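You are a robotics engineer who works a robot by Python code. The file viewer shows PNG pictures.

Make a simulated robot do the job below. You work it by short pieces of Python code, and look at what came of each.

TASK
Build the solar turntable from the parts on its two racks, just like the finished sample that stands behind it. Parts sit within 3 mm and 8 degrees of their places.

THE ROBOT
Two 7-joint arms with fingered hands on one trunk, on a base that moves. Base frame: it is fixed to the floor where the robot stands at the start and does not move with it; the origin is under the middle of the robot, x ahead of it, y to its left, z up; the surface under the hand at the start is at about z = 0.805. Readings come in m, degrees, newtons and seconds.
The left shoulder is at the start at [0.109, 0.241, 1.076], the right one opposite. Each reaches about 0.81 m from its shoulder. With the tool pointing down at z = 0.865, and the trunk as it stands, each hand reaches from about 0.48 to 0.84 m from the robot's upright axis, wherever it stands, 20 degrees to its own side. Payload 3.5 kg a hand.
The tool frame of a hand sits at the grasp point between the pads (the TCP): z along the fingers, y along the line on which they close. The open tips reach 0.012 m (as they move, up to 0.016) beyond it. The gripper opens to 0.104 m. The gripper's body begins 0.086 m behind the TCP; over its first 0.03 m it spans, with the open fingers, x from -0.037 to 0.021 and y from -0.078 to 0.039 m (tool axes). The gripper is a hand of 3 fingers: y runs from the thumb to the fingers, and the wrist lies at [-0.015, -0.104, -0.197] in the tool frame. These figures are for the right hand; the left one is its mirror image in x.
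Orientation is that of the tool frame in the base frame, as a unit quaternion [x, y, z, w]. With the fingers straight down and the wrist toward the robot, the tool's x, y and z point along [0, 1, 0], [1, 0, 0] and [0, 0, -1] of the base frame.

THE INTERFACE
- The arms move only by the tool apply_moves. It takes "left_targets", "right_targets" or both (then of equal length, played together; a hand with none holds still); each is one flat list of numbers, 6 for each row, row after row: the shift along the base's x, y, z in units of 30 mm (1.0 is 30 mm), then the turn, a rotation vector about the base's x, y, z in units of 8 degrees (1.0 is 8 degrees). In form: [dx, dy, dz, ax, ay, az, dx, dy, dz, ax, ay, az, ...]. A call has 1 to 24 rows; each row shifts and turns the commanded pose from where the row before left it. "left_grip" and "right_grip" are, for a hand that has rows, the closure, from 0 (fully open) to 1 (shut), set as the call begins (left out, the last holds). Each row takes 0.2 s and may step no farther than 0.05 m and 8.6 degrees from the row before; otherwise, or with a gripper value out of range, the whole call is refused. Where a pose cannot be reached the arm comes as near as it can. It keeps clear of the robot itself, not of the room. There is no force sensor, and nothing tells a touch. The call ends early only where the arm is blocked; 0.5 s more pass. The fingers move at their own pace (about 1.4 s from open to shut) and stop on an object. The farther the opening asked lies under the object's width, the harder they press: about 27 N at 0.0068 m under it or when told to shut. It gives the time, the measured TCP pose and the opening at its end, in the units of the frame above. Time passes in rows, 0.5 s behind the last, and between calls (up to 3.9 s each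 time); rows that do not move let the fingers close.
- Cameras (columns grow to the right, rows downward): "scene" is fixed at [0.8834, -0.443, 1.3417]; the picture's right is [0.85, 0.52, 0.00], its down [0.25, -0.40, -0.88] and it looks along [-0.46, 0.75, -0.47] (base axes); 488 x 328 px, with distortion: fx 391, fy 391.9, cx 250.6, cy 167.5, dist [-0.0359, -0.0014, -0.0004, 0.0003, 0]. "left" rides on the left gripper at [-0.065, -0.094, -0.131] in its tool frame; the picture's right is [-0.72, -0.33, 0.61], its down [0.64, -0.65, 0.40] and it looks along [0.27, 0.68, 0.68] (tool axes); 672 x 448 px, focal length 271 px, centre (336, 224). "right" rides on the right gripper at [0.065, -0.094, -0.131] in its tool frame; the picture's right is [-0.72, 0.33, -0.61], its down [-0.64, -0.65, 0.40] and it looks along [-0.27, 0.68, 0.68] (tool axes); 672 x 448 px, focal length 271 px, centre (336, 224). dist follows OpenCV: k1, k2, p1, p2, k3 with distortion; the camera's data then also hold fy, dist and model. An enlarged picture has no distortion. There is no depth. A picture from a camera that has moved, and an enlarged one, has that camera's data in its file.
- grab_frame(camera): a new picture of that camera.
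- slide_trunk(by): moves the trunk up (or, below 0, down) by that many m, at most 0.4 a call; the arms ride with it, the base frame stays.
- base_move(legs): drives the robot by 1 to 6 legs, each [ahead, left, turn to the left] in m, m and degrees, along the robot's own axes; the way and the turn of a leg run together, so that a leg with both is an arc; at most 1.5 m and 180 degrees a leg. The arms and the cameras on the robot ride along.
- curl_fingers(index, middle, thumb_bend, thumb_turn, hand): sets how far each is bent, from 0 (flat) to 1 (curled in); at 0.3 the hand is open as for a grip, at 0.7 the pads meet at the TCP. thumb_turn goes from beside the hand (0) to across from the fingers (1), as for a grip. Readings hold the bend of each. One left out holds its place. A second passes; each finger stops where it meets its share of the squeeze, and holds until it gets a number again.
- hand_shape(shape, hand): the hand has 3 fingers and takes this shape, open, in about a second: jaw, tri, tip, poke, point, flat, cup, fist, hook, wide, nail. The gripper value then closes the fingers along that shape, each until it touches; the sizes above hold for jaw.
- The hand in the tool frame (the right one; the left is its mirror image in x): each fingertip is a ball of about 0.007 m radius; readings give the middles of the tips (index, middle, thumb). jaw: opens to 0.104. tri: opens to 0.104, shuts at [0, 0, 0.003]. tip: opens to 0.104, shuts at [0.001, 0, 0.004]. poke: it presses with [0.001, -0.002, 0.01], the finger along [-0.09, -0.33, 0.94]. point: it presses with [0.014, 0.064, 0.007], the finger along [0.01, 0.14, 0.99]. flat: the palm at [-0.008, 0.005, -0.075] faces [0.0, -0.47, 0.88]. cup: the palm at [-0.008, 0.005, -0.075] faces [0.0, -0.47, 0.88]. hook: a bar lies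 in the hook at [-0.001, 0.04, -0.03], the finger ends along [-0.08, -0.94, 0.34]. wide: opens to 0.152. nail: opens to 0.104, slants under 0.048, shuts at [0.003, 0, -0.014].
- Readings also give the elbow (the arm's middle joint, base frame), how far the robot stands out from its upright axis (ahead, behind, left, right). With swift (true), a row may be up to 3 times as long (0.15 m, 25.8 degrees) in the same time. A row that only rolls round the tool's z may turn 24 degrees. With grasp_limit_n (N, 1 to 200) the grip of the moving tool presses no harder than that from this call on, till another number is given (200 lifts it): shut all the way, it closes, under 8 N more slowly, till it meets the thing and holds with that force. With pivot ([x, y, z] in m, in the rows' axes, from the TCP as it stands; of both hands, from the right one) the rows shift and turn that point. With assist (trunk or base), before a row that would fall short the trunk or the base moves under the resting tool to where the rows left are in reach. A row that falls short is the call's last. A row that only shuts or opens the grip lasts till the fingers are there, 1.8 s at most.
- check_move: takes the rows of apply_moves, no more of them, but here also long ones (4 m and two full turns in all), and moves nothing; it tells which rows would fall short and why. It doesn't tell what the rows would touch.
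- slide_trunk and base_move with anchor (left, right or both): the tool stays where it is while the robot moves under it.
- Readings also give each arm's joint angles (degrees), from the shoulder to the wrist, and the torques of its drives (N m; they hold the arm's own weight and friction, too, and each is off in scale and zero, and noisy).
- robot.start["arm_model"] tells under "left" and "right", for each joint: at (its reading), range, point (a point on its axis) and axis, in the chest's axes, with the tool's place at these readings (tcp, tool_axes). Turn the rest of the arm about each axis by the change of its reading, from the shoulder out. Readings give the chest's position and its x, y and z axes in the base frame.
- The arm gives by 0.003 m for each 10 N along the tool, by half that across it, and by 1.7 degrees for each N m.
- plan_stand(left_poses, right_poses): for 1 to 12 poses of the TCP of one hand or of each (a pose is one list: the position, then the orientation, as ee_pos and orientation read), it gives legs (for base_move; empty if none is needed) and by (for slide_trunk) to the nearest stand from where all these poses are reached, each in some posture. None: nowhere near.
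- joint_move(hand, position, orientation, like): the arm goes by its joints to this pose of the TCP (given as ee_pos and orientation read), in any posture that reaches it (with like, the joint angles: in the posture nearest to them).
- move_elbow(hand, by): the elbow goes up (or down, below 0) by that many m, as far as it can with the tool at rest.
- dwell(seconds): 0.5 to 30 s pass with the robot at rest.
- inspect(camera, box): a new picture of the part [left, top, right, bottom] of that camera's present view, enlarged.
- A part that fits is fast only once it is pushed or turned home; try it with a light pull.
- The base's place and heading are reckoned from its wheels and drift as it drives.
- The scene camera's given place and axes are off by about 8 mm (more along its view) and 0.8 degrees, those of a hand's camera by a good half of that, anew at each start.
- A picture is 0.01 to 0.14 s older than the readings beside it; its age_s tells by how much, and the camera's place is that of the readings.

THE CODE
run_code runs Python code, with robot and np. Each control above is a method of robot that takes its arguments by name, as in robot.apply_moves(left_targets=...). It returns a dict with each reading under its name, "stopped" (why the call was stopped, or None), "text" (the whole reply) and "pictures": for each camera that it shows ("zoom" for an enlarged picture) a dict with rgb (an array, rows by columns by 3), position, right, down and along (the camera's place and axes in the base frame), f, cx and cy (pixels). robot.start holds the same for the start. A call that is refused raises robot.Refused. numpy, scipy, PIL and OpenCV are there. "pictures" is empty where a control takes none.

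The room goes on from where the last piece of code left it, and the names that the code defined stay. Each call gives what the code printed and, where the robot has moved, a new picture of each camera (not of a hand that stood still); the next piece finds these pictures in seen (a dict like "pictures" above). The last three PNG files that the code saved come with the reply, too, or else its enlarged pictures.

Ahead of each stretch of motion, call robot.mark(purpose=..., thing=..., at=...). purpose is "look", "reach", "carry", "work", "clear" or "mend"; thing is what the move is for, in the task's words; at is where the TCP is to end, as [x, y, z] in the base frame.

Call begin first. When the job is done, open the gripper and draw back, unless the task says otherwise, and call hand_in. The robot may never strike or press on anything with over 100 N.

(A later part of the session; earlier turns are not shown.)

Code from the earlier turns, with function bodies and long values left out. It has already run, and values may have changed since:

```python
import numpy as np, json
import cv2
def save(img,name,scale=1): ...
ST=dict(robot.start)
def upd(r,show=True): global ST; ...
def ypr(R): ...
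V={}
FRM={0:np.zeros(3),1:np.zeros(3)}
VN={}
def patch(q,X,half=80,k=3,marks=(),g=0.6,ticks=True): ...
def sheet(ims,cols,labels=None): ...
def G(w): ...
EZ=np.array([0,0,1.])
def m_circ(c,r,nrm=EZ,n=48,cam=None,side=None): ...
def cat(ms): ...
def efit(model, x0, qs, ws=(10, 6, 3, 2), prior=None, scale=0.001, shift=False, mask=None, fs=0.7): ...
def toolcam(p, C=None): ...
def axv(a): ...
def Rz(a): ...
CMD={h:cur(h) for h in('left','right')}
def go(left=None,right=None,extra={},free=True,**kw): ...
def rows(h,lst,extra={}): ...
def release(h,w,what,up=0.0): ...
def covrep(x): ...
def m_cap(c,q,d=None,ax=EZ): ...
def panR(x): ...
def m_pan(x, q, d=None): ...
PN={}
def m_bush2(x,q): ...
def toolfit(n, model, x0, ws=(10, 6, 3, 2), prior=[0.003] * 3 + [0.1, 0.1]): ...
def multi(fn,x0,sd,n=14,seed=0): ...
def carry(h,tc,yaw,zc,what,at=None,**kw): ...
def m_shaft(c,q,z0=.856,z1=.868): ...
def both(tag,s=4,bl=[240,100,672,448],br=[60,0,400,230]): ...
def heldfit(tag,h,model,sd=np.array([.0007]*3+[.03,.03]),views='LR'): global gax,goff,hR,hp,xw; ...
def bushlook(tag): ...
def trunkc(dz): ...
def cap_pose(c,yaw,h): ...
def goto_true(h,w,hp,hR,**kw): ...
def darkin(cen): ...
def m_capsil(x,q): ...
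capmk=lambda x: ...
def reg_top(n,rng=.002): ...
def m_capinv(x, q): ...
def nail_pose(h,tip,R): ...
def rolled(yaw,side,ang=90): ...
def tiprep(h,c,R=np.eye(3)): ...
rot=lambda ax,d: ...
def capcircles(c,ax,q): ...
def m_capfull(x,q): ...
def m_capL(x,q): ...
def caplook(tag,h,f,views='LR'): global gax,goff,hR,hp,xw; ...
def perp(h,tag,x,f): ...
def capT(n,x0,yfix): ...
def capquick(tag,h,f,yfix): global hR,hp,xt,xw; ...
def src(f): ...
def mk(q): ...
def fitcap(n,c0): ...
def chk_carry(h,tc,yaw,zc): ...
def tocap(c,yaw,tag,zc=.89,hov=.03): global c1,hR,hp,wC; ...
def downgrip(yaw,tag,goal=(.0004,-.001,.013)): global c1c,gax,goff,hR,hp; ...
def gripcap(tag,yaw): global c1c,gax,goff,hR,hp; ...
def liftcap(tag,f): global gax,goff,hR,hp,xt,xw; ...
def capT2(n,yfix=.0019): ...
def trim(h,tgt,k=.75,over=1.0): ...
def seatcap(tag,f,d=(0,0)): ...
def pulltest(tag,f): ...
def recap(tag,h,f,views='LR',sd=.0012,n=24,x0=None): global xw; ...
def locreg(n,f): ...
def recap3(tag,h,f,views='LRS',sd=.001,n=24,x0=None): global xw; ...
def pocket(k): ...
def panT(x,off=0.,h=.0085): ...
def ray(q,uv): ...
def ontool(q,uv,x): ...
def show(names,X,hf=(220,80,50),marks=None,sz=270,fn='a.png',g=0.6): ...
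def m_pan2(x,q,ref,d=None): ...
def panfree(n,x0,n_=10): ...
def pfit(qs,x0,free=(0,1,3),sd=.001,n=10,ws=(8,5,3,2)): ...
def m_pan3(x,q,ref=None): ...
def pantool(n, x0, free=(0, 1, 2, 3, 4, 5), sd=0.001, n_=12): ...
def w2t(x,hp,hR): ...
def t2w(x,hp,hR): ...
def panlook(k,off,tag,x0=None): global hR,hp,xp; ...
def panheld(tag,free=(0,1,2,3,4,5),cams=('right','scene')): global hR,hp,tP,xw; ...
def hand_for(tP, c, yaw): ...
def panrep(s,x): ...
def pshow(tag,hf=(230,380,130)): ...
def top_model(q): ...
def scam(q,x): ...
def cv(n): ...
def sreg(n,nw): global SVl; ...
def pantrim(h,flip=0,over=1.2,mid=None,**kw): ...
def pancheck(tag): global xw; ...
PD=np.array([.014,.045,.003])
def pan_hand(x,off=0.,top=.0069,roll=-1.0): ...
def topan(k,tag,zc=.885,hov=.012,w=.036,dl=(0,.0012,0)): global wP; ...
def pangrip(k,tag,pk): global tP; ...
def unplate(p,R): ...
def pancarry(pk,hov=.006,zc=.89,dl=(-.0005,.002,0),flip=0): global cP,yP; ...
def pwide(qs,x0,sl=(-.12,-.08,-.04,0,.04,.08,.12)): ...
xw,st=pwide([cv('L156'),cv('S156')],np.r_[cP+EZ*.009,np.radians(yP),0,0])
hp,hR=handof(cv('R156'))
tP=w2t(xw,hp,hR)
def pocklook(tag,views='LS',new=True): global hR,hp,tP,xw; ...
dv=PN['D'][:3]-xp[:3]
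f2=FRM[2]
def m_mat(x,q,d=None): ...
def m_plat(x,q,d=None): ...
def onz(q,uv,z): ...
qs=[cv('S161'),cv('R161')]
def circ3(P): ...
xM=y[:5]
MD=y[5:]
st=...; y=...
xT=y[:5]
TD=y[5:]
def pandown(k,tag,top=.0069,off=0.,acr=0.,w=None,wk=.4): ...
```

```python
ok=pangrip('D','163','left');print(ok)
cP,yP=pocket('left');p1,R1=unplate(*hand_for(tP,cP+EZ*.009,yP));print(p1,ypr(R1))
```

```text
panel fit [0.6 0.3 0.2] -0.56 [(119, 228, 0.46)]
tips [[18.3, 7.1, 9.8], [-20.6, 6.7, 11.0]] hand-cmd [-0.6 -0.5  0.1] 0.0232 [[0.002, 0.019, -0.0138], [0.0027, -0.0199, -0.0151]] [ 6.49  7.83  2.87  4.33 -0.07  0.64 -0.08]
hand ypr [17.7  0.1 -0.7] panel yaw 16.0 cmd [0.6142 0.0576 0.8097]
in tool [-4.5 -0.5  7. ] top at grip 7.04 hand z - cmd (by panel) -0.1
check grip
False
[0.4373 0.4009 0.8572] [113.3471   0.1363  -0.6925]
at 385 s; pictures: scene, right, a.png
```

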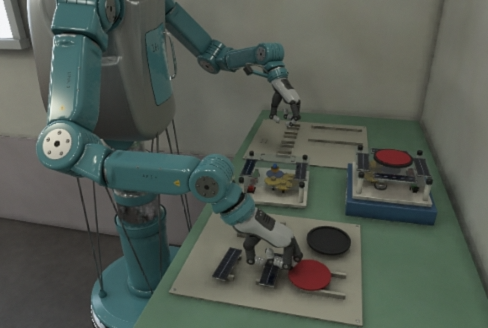

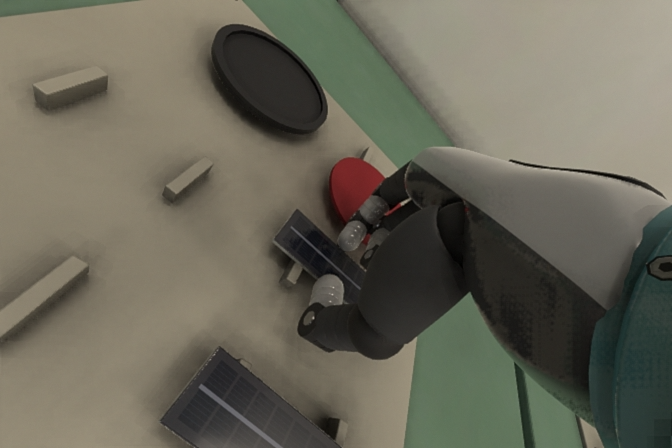

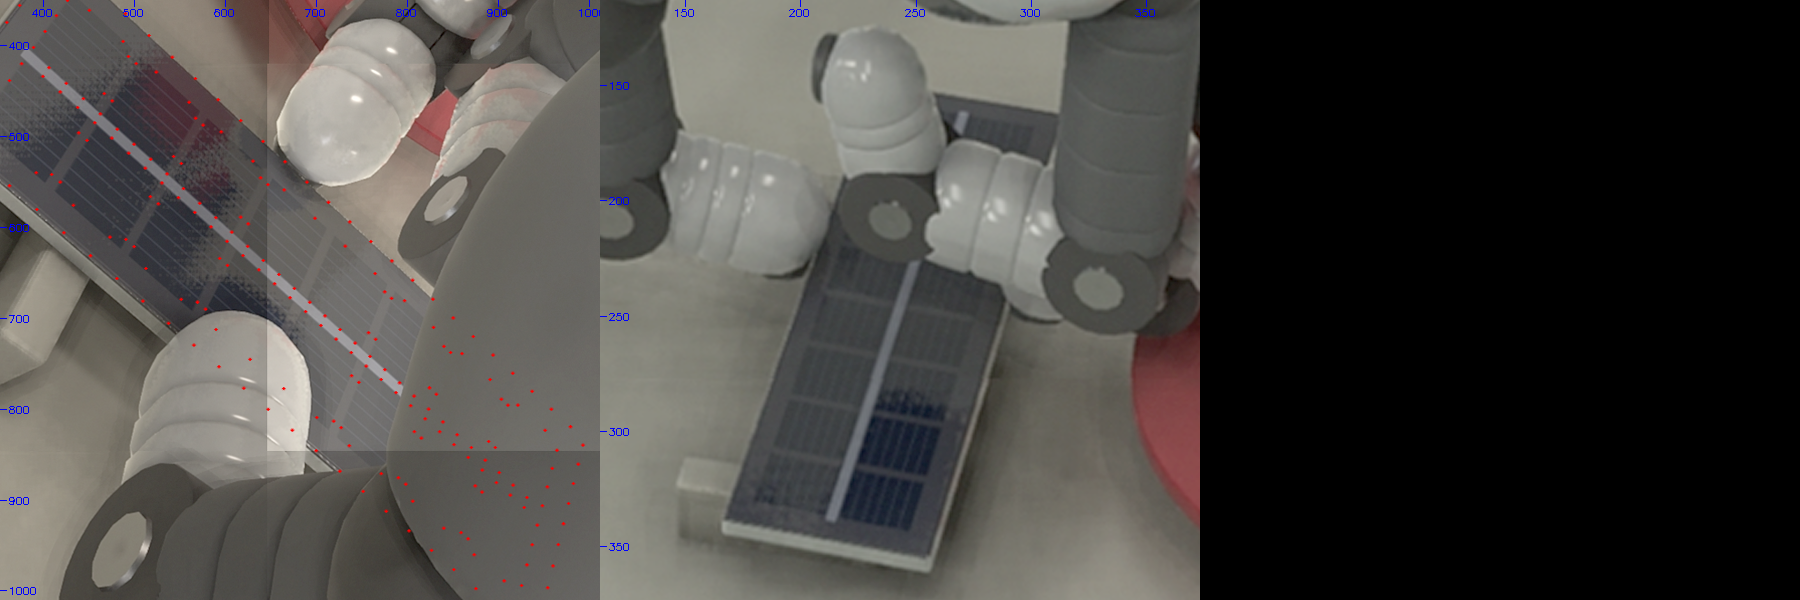

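```python
r=robot.grab_frame(camera='right');print({k:r[k] for k in r if k.startswith('right_') and ('width' in k or 'tips' in k)},r['text'][:300])
if 'right_width' not in r: upd(robot.dwell(seconds=.5))
else: upd(r)
print(ST['right_width'],ST['right_fingertips'])
panlook('D',.007,'164',xp)
```

```text
{} taken
0.0228 [[0.0016, 0.0187, -0.0128], [-0.0092, -0.0039, -0.0562], [0.0027, -0.0199, -0.0151]]
panel fit [ 0.   0.  -0.2] -0.36 [(122, 228, 0.46)]
tips [[18.0, -0.2, 9.1], [-20.6, -0.5, 11.3]] hand-cmd [-0.6 -0.5  0.2] 0.0228 [[0.0016, 0.0187, -0.0128], [0.0027, -0.0199, -0.0151]] [ 6.51  8.17  2.69  4.12  0.09  0.61 -0.09]
hand ypr [17.7  0.1 -0.7] panel yaw 15.7 cmd [0.6142 0.0576 0.8097]
in tool [-4.5 -0.5  6.7] top at grip 6.77 hand z - cmd (by panel) 0.2
at 385 s; pictures: scene, a.png
```

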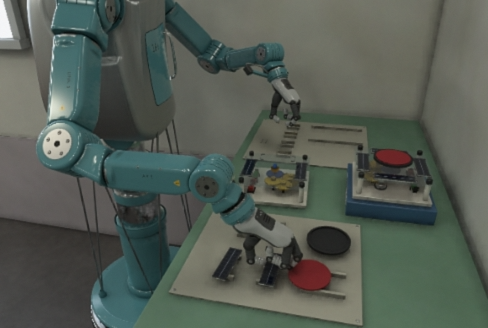

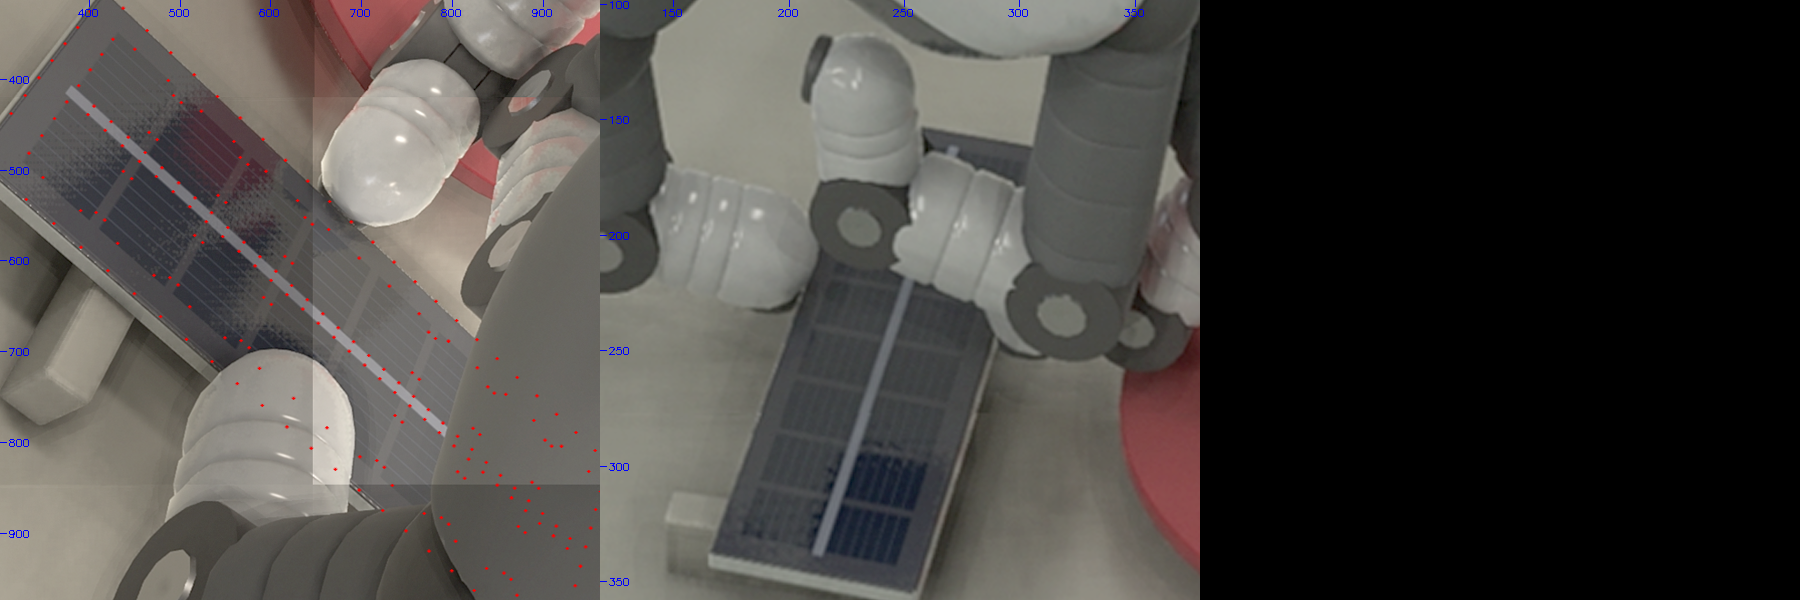

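```python
tP=w2t(xp,hp,hR)
robot.mark(purpose='carry',thing='solar panel',at=list(map(float,pocket('left')[0])))
rows('right',[(0,0,.002),(0,0,.004)])
panheld('165');print(ST['right_fingertips'])
```

```text
in tool [-4.2 -0.4  6.6] [-93.1  -0.8   0.3] change [ 0.2  0.1 -0.1] [-1.1 -0.1  0.4] [(120, 228, 0.47)] 0.0228 [ 6.65  8.44  3.05  4.62 -0.01  0.63 -0.06]
world [0.6158 0.0518 0.8218] [14.6 -0.4 -0.2]
[[0.0016, 0.0187, -0.0128], [-0.0092, -0.0036, -0.0585], [0.0028, -0.0199, -0.015]]
at 386 s; pictures: scene, right, a.png
```

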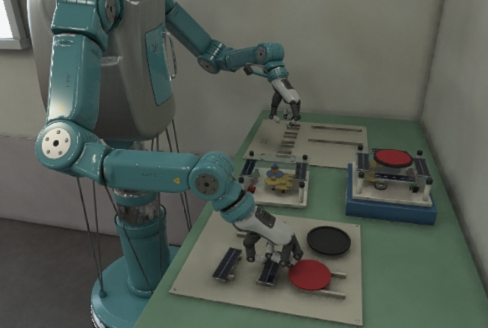

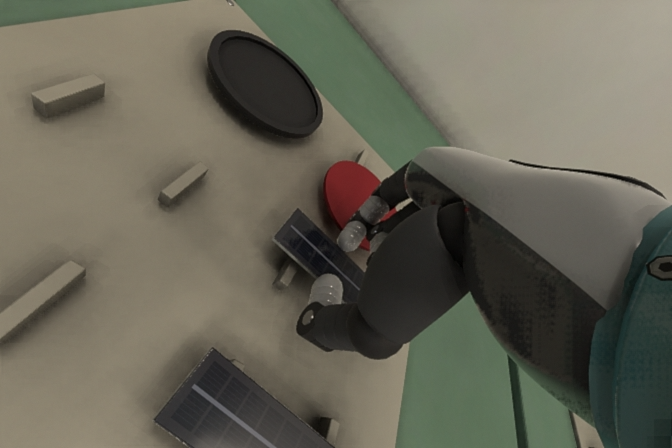

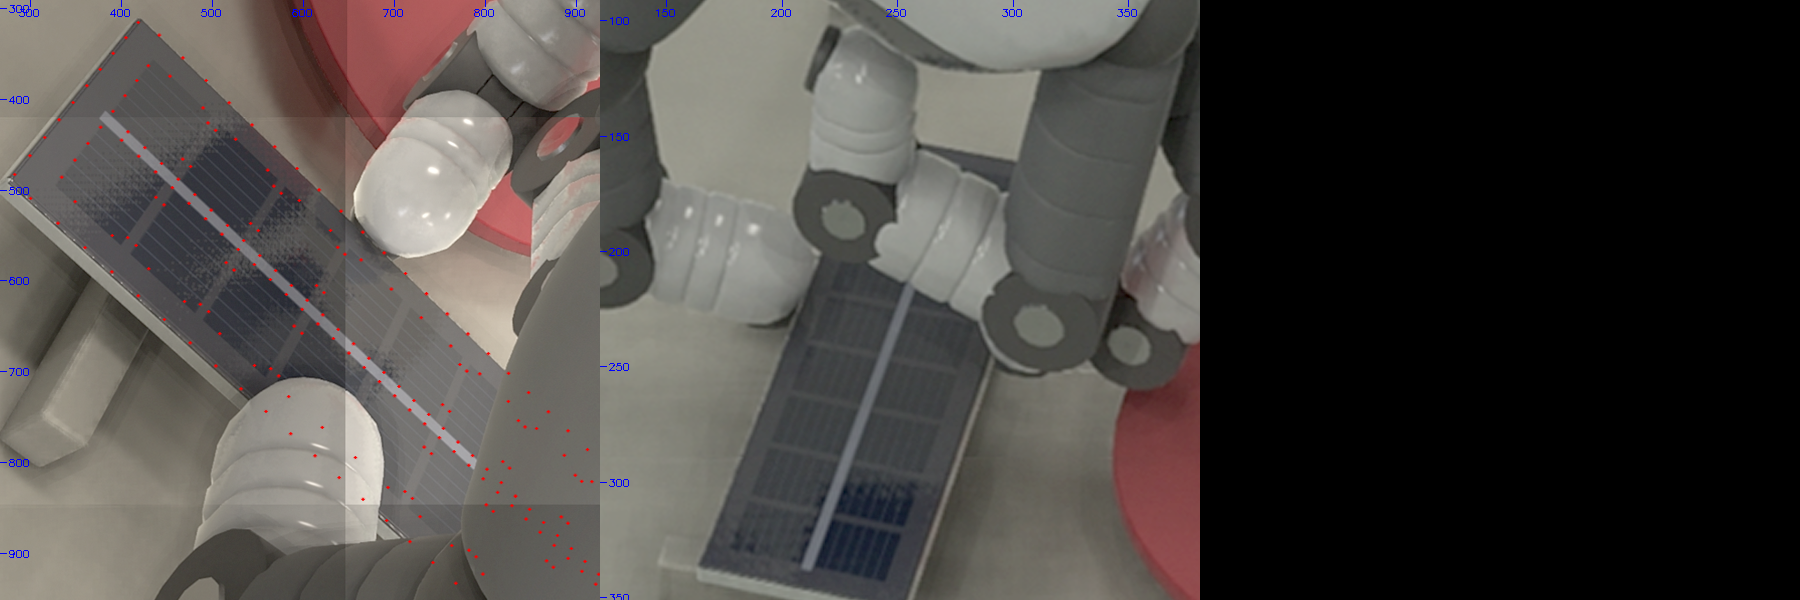

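```python
for n in('R139','R145','R146','R147','R150','R155','R155u','R156','R158','R162','R163','R164','R165'):
    s=V[n]['st'];T=np.array(s['right_fingertips'])*1000;print(n,s['right_width'],T[0],T[2],round(T[0][1]-T[2][1],1),s['right_bend'])
def tpatch(n):
    q=toolcam(V[n]);return patch(q,np.array([.002,0,-.010]),190,1.5,ticks=False)
save(sheet([tpatch(n) for n in('R146','R155u','R165')],3),'a.png')
ims=[cv2.cvtColor(tpatch(n),cv2.COLOR_RGB2GRAY) for n in('R146','R165')]
save(np.stack([ims[0],ims[1],ims[1]],2),'b.png')
```

```text
R139 0.0266 [  2.2  18.  -13.6] [  1.5 -20.6 -15.1] 38.6 [0.72, 0.93, 0.5, 1.0]
R145 0.0208 [  2.1  18.6 -12.6] [  2.1 -21.3 -14.3] 39.9 [0.72, 0.96, 0.5, 1.0]
R146 0.0204 [  2.8  17.6 -12.8] [  2.1 -21.3 -14.3] 38.9 [0.72, 1.0, 0.5, 1.0]
R147 0.0204 [  2.8  17.6 -12.8] [  2.1 -21.3 -14.3] 38.9 [0.72, 1.0, 0.5, 1.0]
R150 0.021 [  2.8  17.6 -12.8] [  1.7 -19.6 -13.9] 37.2 [0.72, 1.0, 0.5, 1.0]
R155 0.0211 [  2.1  17.3 -12.8] [  3.  -21.2 -13.9] 38.5 [0.72, 0.97, 0.5, 1.0]
R155u 0.0203 [  2.1  17.3 -12.8] [  3.2 -19.8 -14. ] 37.1 [0.72, 1.0, 0.5, 1.0]
R156 0.0199 [  1.7  18.1 -12.9] [  1.8 -20.4 -14.4] 38.5 [0.72, 1.0, 0.5, 1.0]
R158 0.0208 [  3.5  18.  -12.9] [  2.  -19.4 -15.5] 37.4 [0.72, 1.0, 0.5, 1.0]
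R162 0.0281 [  1.6  21.5 -14.1] [  1.9 -21.1 -15.4] 42.6 [0.71, 0.93, 0.5, 1.0]
R163 0.0232 [  2.   19.  -13.8] [  2.7 -19.9 -15.1] 38.9 [0.71, 0.96, 0.5, 1.0]
R164 0.0228 [  1.6  18.7 -12.8] [  2.7 -19.9 -15.1] 38.6 [0.71, 0.99, 0.5, 1.0]
R165 0.0228 [  1.6  18.7 -12.8] [  2.8 -19.9 -15. ] 38.6 [0.72, 1.0, 0.5, 1.0]
at 386 s; pictures: a.png, b.png
```

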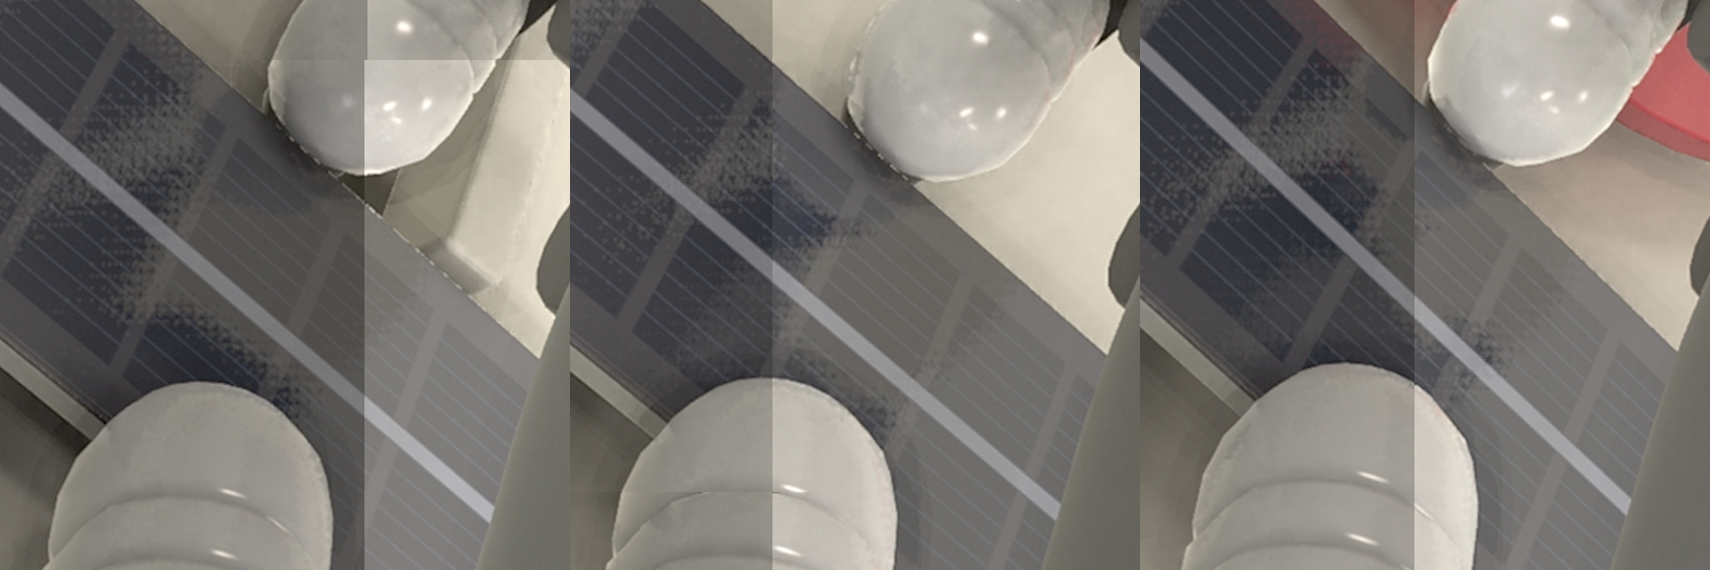

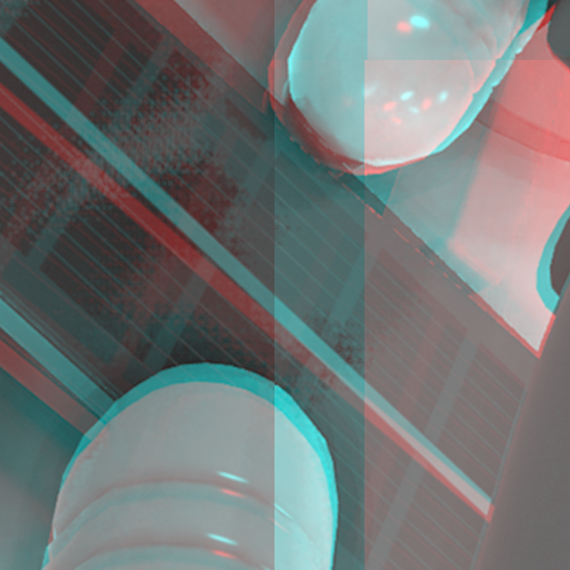

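```python
rows('right',[(0,0,.001),(0,0,.001)],extra={'right_grip':1.0,'grasp_limit_n':10})
panheld('166');print(ST['right_fingertips'])
```

```text
in tool [-4.2 -0.4  6.6] [-93.1  -0.8   0.1] change [0. 0. 0.] [-0.   0.  -0.2] [(121, 228, 0.41)] 0.0228 [ 6.29  8.44  3.09  4.75 -0.04  0.62 -0.04]
world [0.6157 0.0506 0.8232] [14.5 -0.3 -0.1]
[[0.0016, 0.0187, -0.0128], [-0.0092, -0.0036, -0.0585], [0.0028, -0.0199, -0.015]]
at 387 s; pictures: scene, a.png
```

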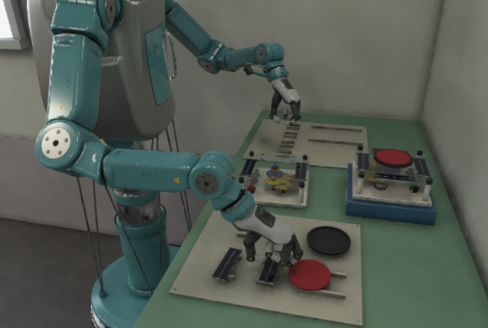

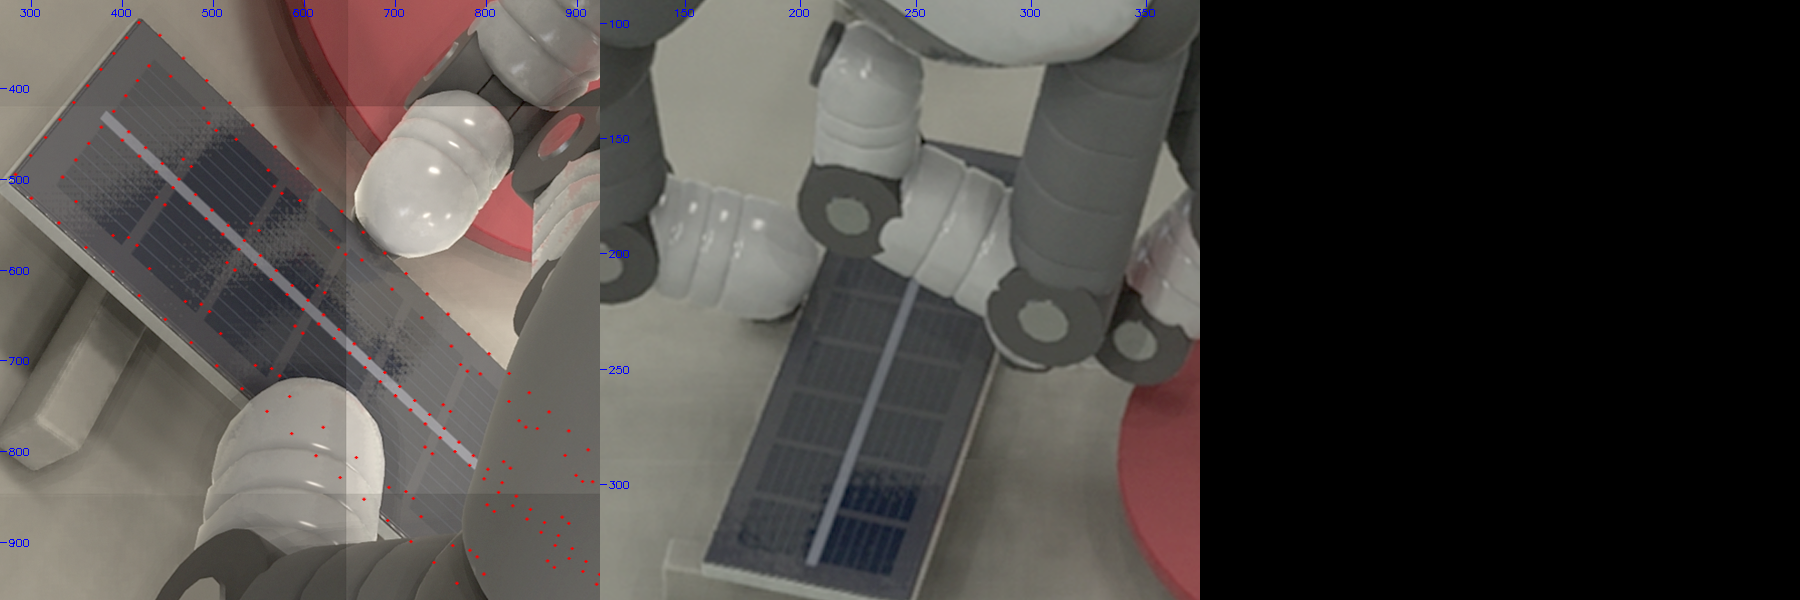

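```python
if pancarry('right',zc=.89,dl=(-.0015,.0015,0)): pocklook('167')
```

```text
21 [114.8  -0.1  -0.8] every row is in reach
right 21 rows; err mm [ 1.  -1.5 -0.6] deg [-0.01  0.24 -0.48] w 0.0227 elbow uv [ 0.317 -0.117  1.047] tq [10.53, 4.95, 3.06, 3.23]
R167w pose fix mm [3.5 0.6 1. ] deg [-0.13  0.    0.59] inl 246 / 356 0.52
L167w pose fix mm [-0.8 -1.2  0. ] deg [-0.09 -0.    0.56] inl 392 / 548 0.46
S167w mm [ 0.5  -0.29] deg 0.62 425 592 0.54
by hand across/along/up mm [-0.5  -0.78  6.49] yaw -0.43 slopes deg [ 0.  -0.2]
fit [(131, 228, 0.47), (171, 228, 0.51)] across/along/up mm [-0.64 -0.79  6.74] yaw 1.53 slopes deg [-0.2 -0.1]
in tool [-4.2 -0.2  6.9] [-91.2  -0.8   0.4] change [-0.   0.1  0.2] [2.  0.  0.3] 0.0227 [10.53  4.95  3.06  3.23  0.54  0.35 -0.11]
hand-cmd [ 3.6 -1.7  0.5]
at 392 s; pictures: scene, right, a.png
```

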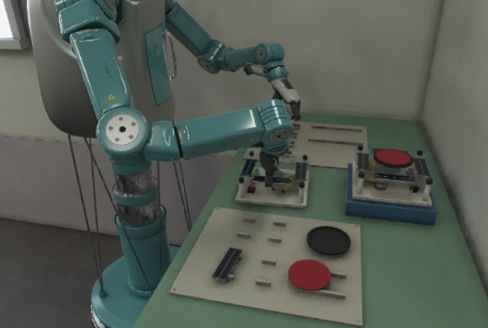

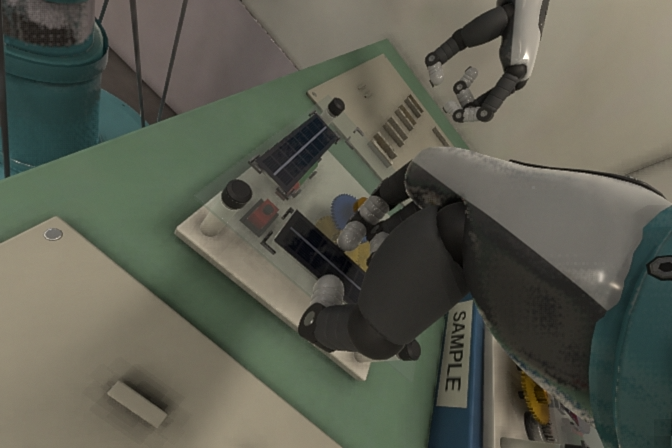

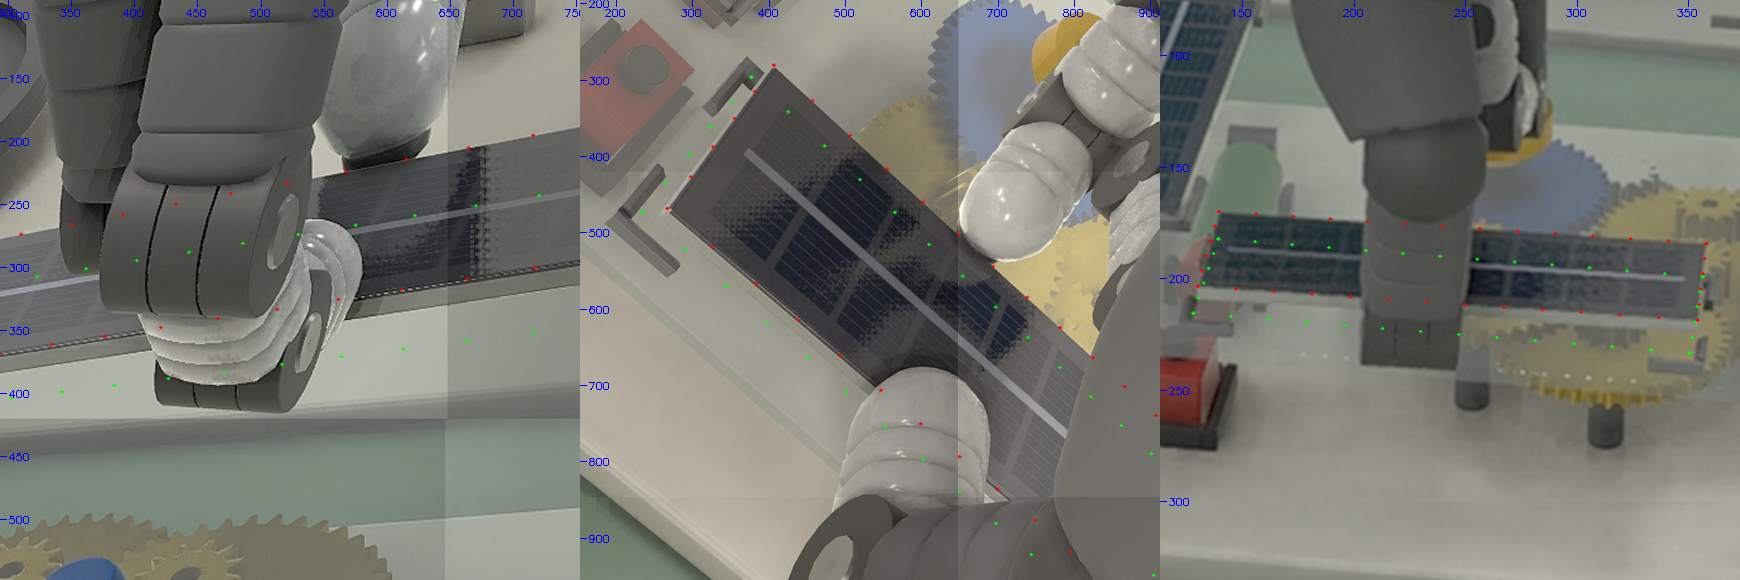

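```python
pantrim(-.0006,mid=.25,over=1.0,acc=.003,v=.004)
pocklook('168')
```

```text
right 3 rows; err mm [ 0.9 -0.3  1.4] deg [-0.    0.19 -0.23] w 0.0227 elbow uv [ 0.314 -0.12   1.045] tq [9.17, 4.6, 2.43, 3.12]
R168w pose fix mm [2.9 2.1 0.6] deg [-0.19  0.01  0.77] inl 234 / 336 0.51
L168w pose fix mm [-0.9 -1.4  0. ] deg [-0.08 -0.01  0.56] inl 397 / 562 0.5
S168w mm [ 0.55 -0.26] deg 0.65 413 592 0.54
by hand across/along/up mm [ 0.46 -0.12 -0.52] yaw 0.23 slopes deg [-0.  -0.1]
fit [(125, 228, 0.48), (169, 228, 0.49)] across/along/up mm [ 0.41 -0.09 -0.2 ] yaw 0.08 slopes deg [-0.3 -0.1]
in tool [-4.2 -0.2  7.2] [-91.3  -0.7   0.6] change [0.  0.1 0.3] [-0.2  0.1  0.2] 0.0227 [ 9.17  4.6   2.43  3.12  0.11  0.37 -0.07]
hand-cmd [ 3.5 -1.2  0.6]
at 393 s; pictures: scene, right, a.png
```

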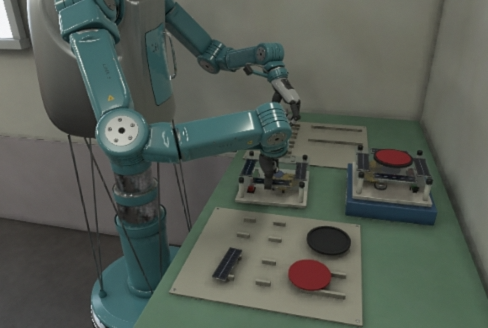

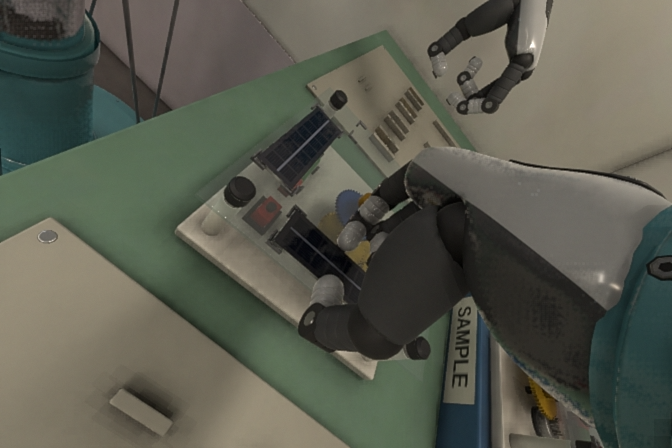

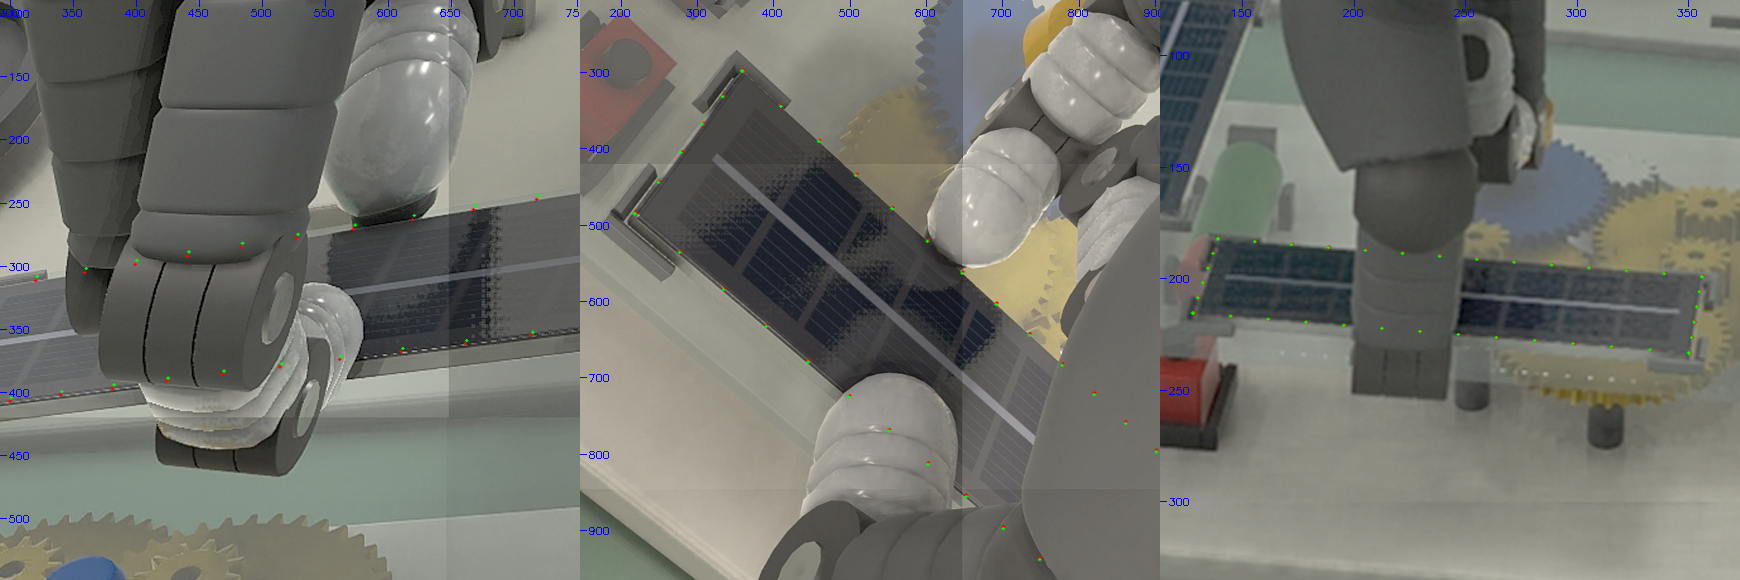

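```python
release('right',0.032,'solar panel',up=0.)
pancheck('169')
e=(xw[:3]-cP-EZ*PD[2])
if abs(e[2])<.0006 and np.abs(xw[4:]).max()<.012: topan('C','170',zc=.893,dl=(-.001,.002,0),w=.034)
```

```text
L169w pose fix mm [-0.8 -1.3  0.1] deg [-0.07 -0.    0.57] inl 403 / 557 0.47
S169w mm [ 0.54 -0.29] deg 0.64 414 592 0.54
released [(125, 228, 0.46), (162, 228, 0.47)] across/along/up mm [ 0.17 -0.07 -0.16] yaw 0.25 slopes deg [-0.3 -0. ]
20 every row is in reach
right 20 rows; err mm [ 2.2 -0.2 -1.7] deg [ 0.12 -0.13 -0.06] w 0.0337 elbow uv [ 0.129 -0.145  1.029] tq [4.17, 6.5, 2.8, 4.44]
panel fit [ 0.6 -0.2 -1.1] -0.01 [(152, 228, 0.48)]
tips [[25.1, -0.4, 19.7], [-23.9, -0.6, 22.1]] hand-cmd [ 1.8 -2.4 -3. ] 0.0337 [[0.0017, 0.0239, -0.0135], [0.0015, -0.0251, -0.0159]] [ 4.17  6.5   2.8   4.44 -0.16  0.66 -0.07]
hand ypr [11.5  0.  -0.9] panel yaw 11.5 cmd [0.5359 0.021  0.8217]
in tool [ 2.4  1.2 -3.2] top at grip -3.23 hand z - cmd (by panel) -1.9
at 399 s; pictures: scene, right, b.png, a.png
```

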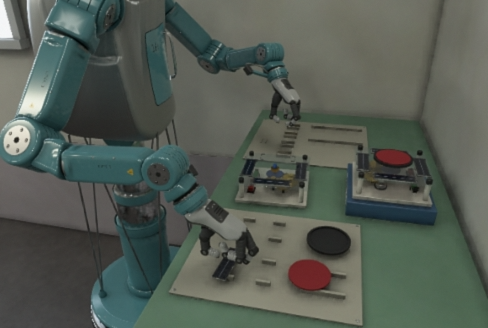

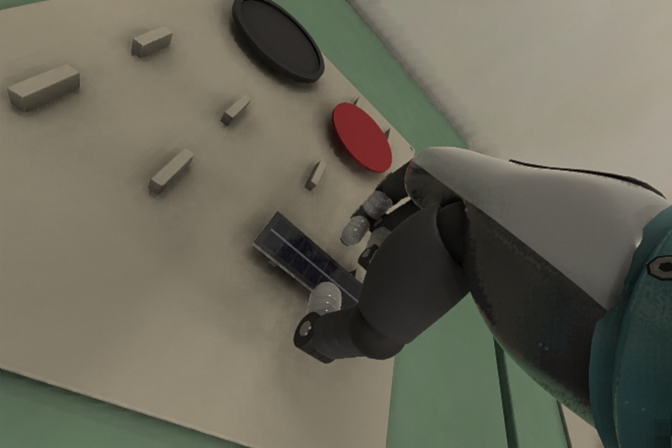

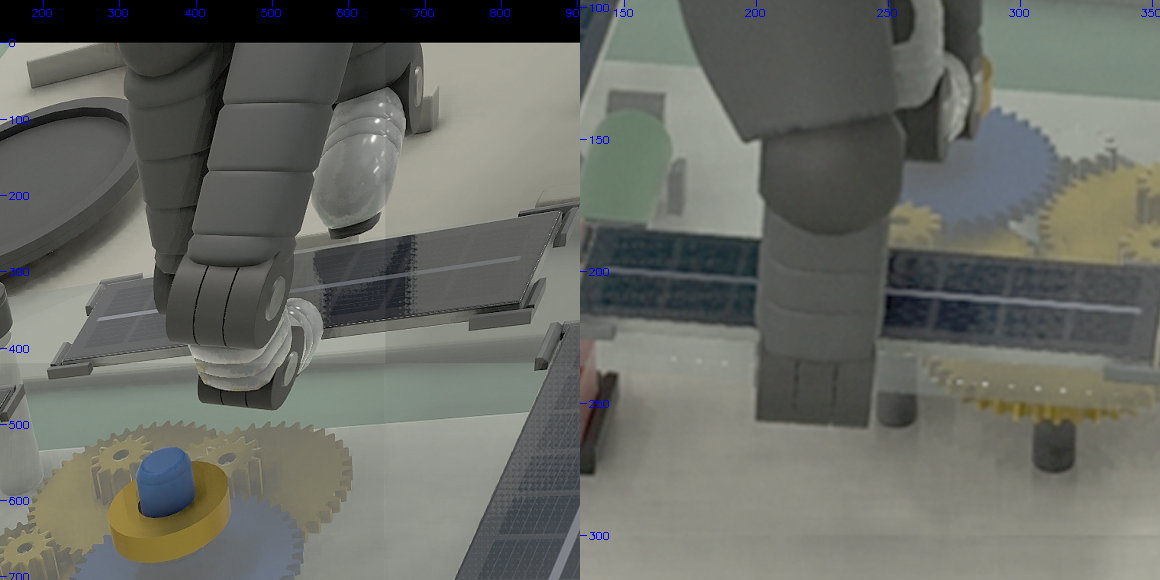

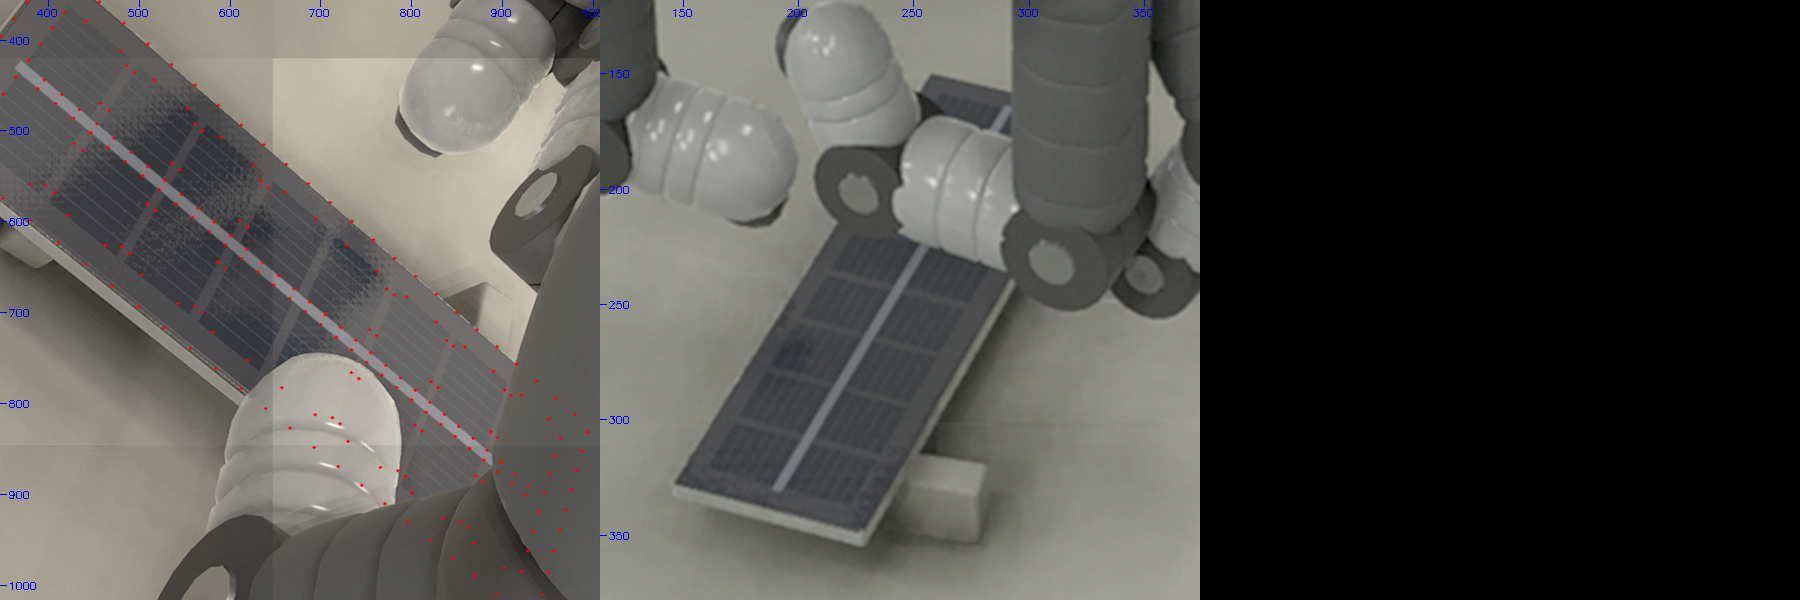

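```python
pandown('C','171',off=.007,wk=.15)
```

```text
[-0.0016  0.007  -0.0105] -0.003227865751388702 -0.005435955716295515
right 4 rows; err mm [ 1.4 -1.2 -1.9] deg [ 0.19 -0.04 -0.32] w 0.0337 elbow uv [ 0.133 -0.141  1.023] tq [4.34, 6.35, 2.74, 4.24]
panel fit [-0.6  0.8 -0.3] 0.04 [(124, 228, 0.43)]
tips [[25.0, 0.1, 10.6], [-24.0, -0.7, 12.8]] hand-cmd [ 0.7 -1.4 -1. ] 0.0337 [[0.0017, 0.0239, -0.0135], [0.0015, -0.0251, -0.0159]] [ 4.34  6.35  2.74  4.24 -0.09  0.69 -0.09]
hand ypr [12.3  0.2 -1. ] panel yaw 11.5 cmd [0.5342 0.028  0.8112]
in tool [-5.   1.2  5.9] top at grip 6.01 hand z - cmd (by panel) -0.7
at 400 s; pictures: scene, right, a.png
```

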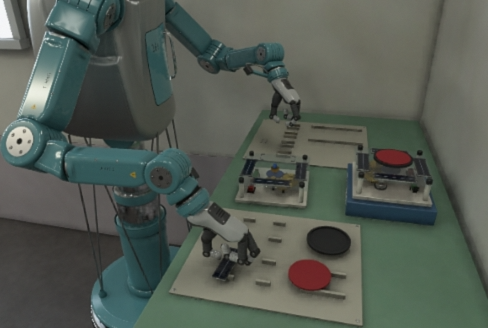

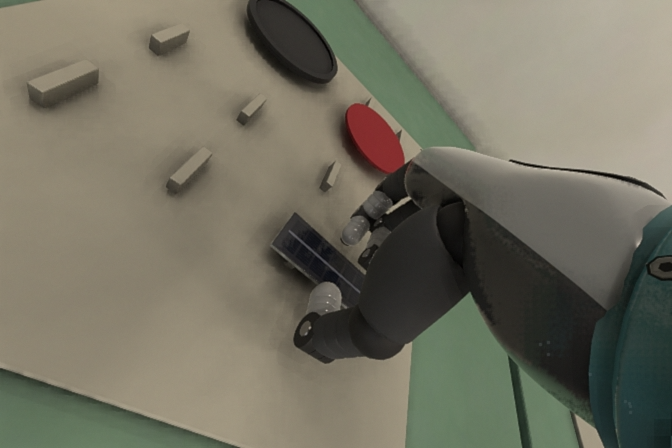

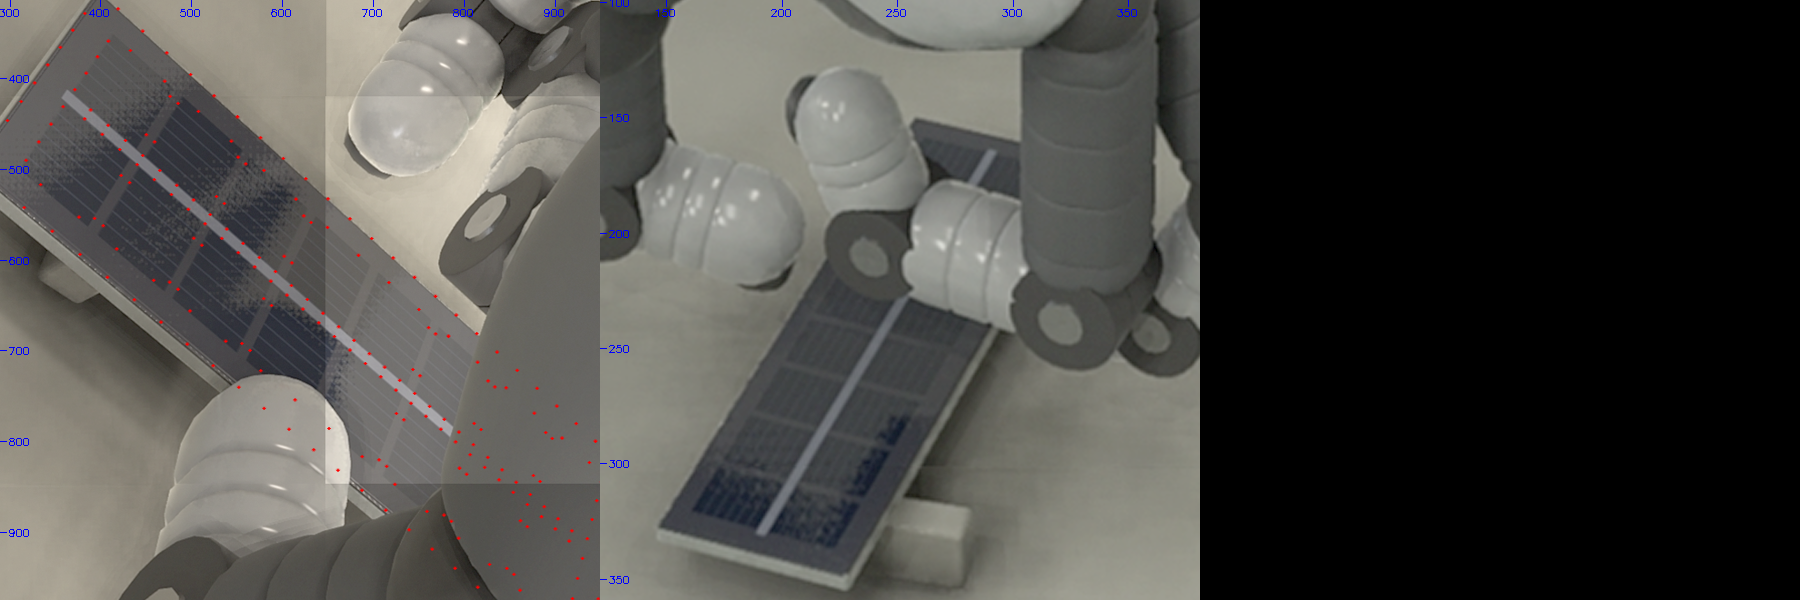

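```python
rows('right',[(0,0,-.0011)])
panlook('C',.007,'172')
t=w2t(xp,hp,hR)
def pangrip(k,tag,pk,off=0.):
    global tP
    rows('right',[(0,0,0)],extra={'right_grip':1.0,'grasp_limit_n':10})
    panlook(k,off,tag,xp);tP=w2t(xp,hp,hR)
    if not(.019<ST['right_width']<.0238 and .0059<tP[2]<.0078): print('check grip');return False
    robot.mark(purpose='carry',thing='solar panel',at=list(map(float,pocket(pk)[0])))
    rows('right',[(0,0,0),(0,0,.002),(0,0,.004)]);t0=tP.copy()
    panheld(tag+'u');return abs(tP[2]-t0[2])<.0015 and .019<ST['right_width']<.0238
if .0064<t[2]<.0078: ok=pangrip('C','173','left',.007);print(ok)
```

```text
panel fit [-0.1 -0.4 -2.1] 0.01 [(129, 228, 0.5)]
tips [[25.0, 0.1, 9.7], [-24.0, -0.7, 12.1]] hand-cmd [ 1.3 -2.6 -2.4] 0.0337 [[0.0017, 0.0239, -0.0135], [0.0015, -0.0251, -0.0159]] [ 4.4   6.3   2.74  4.31 -0.15  0.72 -0.1 ]
hand ypr [12.3  0.  -0.9] panel yaw 11.5 cmd [0.5342 0.028  0.8101]
in tool [-4.9  1.2  6.7] top at grip 6.83 hand z - cmd (by panel) -0.4
panel fit [1.  0.3 0.7] -0.89 [(118, 228, 0.43)]
tips [[17.3, 0.8, 7.9], [-20.0, 0.3, 10.1]] hand-cmd [ 1.3 -2.5 -2.3] 0.0224 [[0.0024, 0.0173, -0.0123], [0.0029, -0.02, -0.0146]] [ 3.85  6.71  2.76  4.67 -0.07  0.61 -0.07]
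hand ypr [12.3  0.  -0.9] panel yaw 10.6 cmd [0.5342 0.028  0.8101]
in tool [-4.9  0.2  7.3] top at grip 7.43 hand z - cmd (by panel) -1.0
in tool [-5.  -0.1  6.8] [-91.8  -0.2   0.4] change [-0.1 -0.3 -0.5] [-0.2  0.8  0.5] [(123, 228, 0.42)] 0.0223 [ 3.64  7.11  2.87  4.8  -0.04  0.61 -0.07]
world [0.5361 0.0218 0.8219] [10.4 -0.8  0.6]
True
at 403 s; pictures: scene, right, a.png
```

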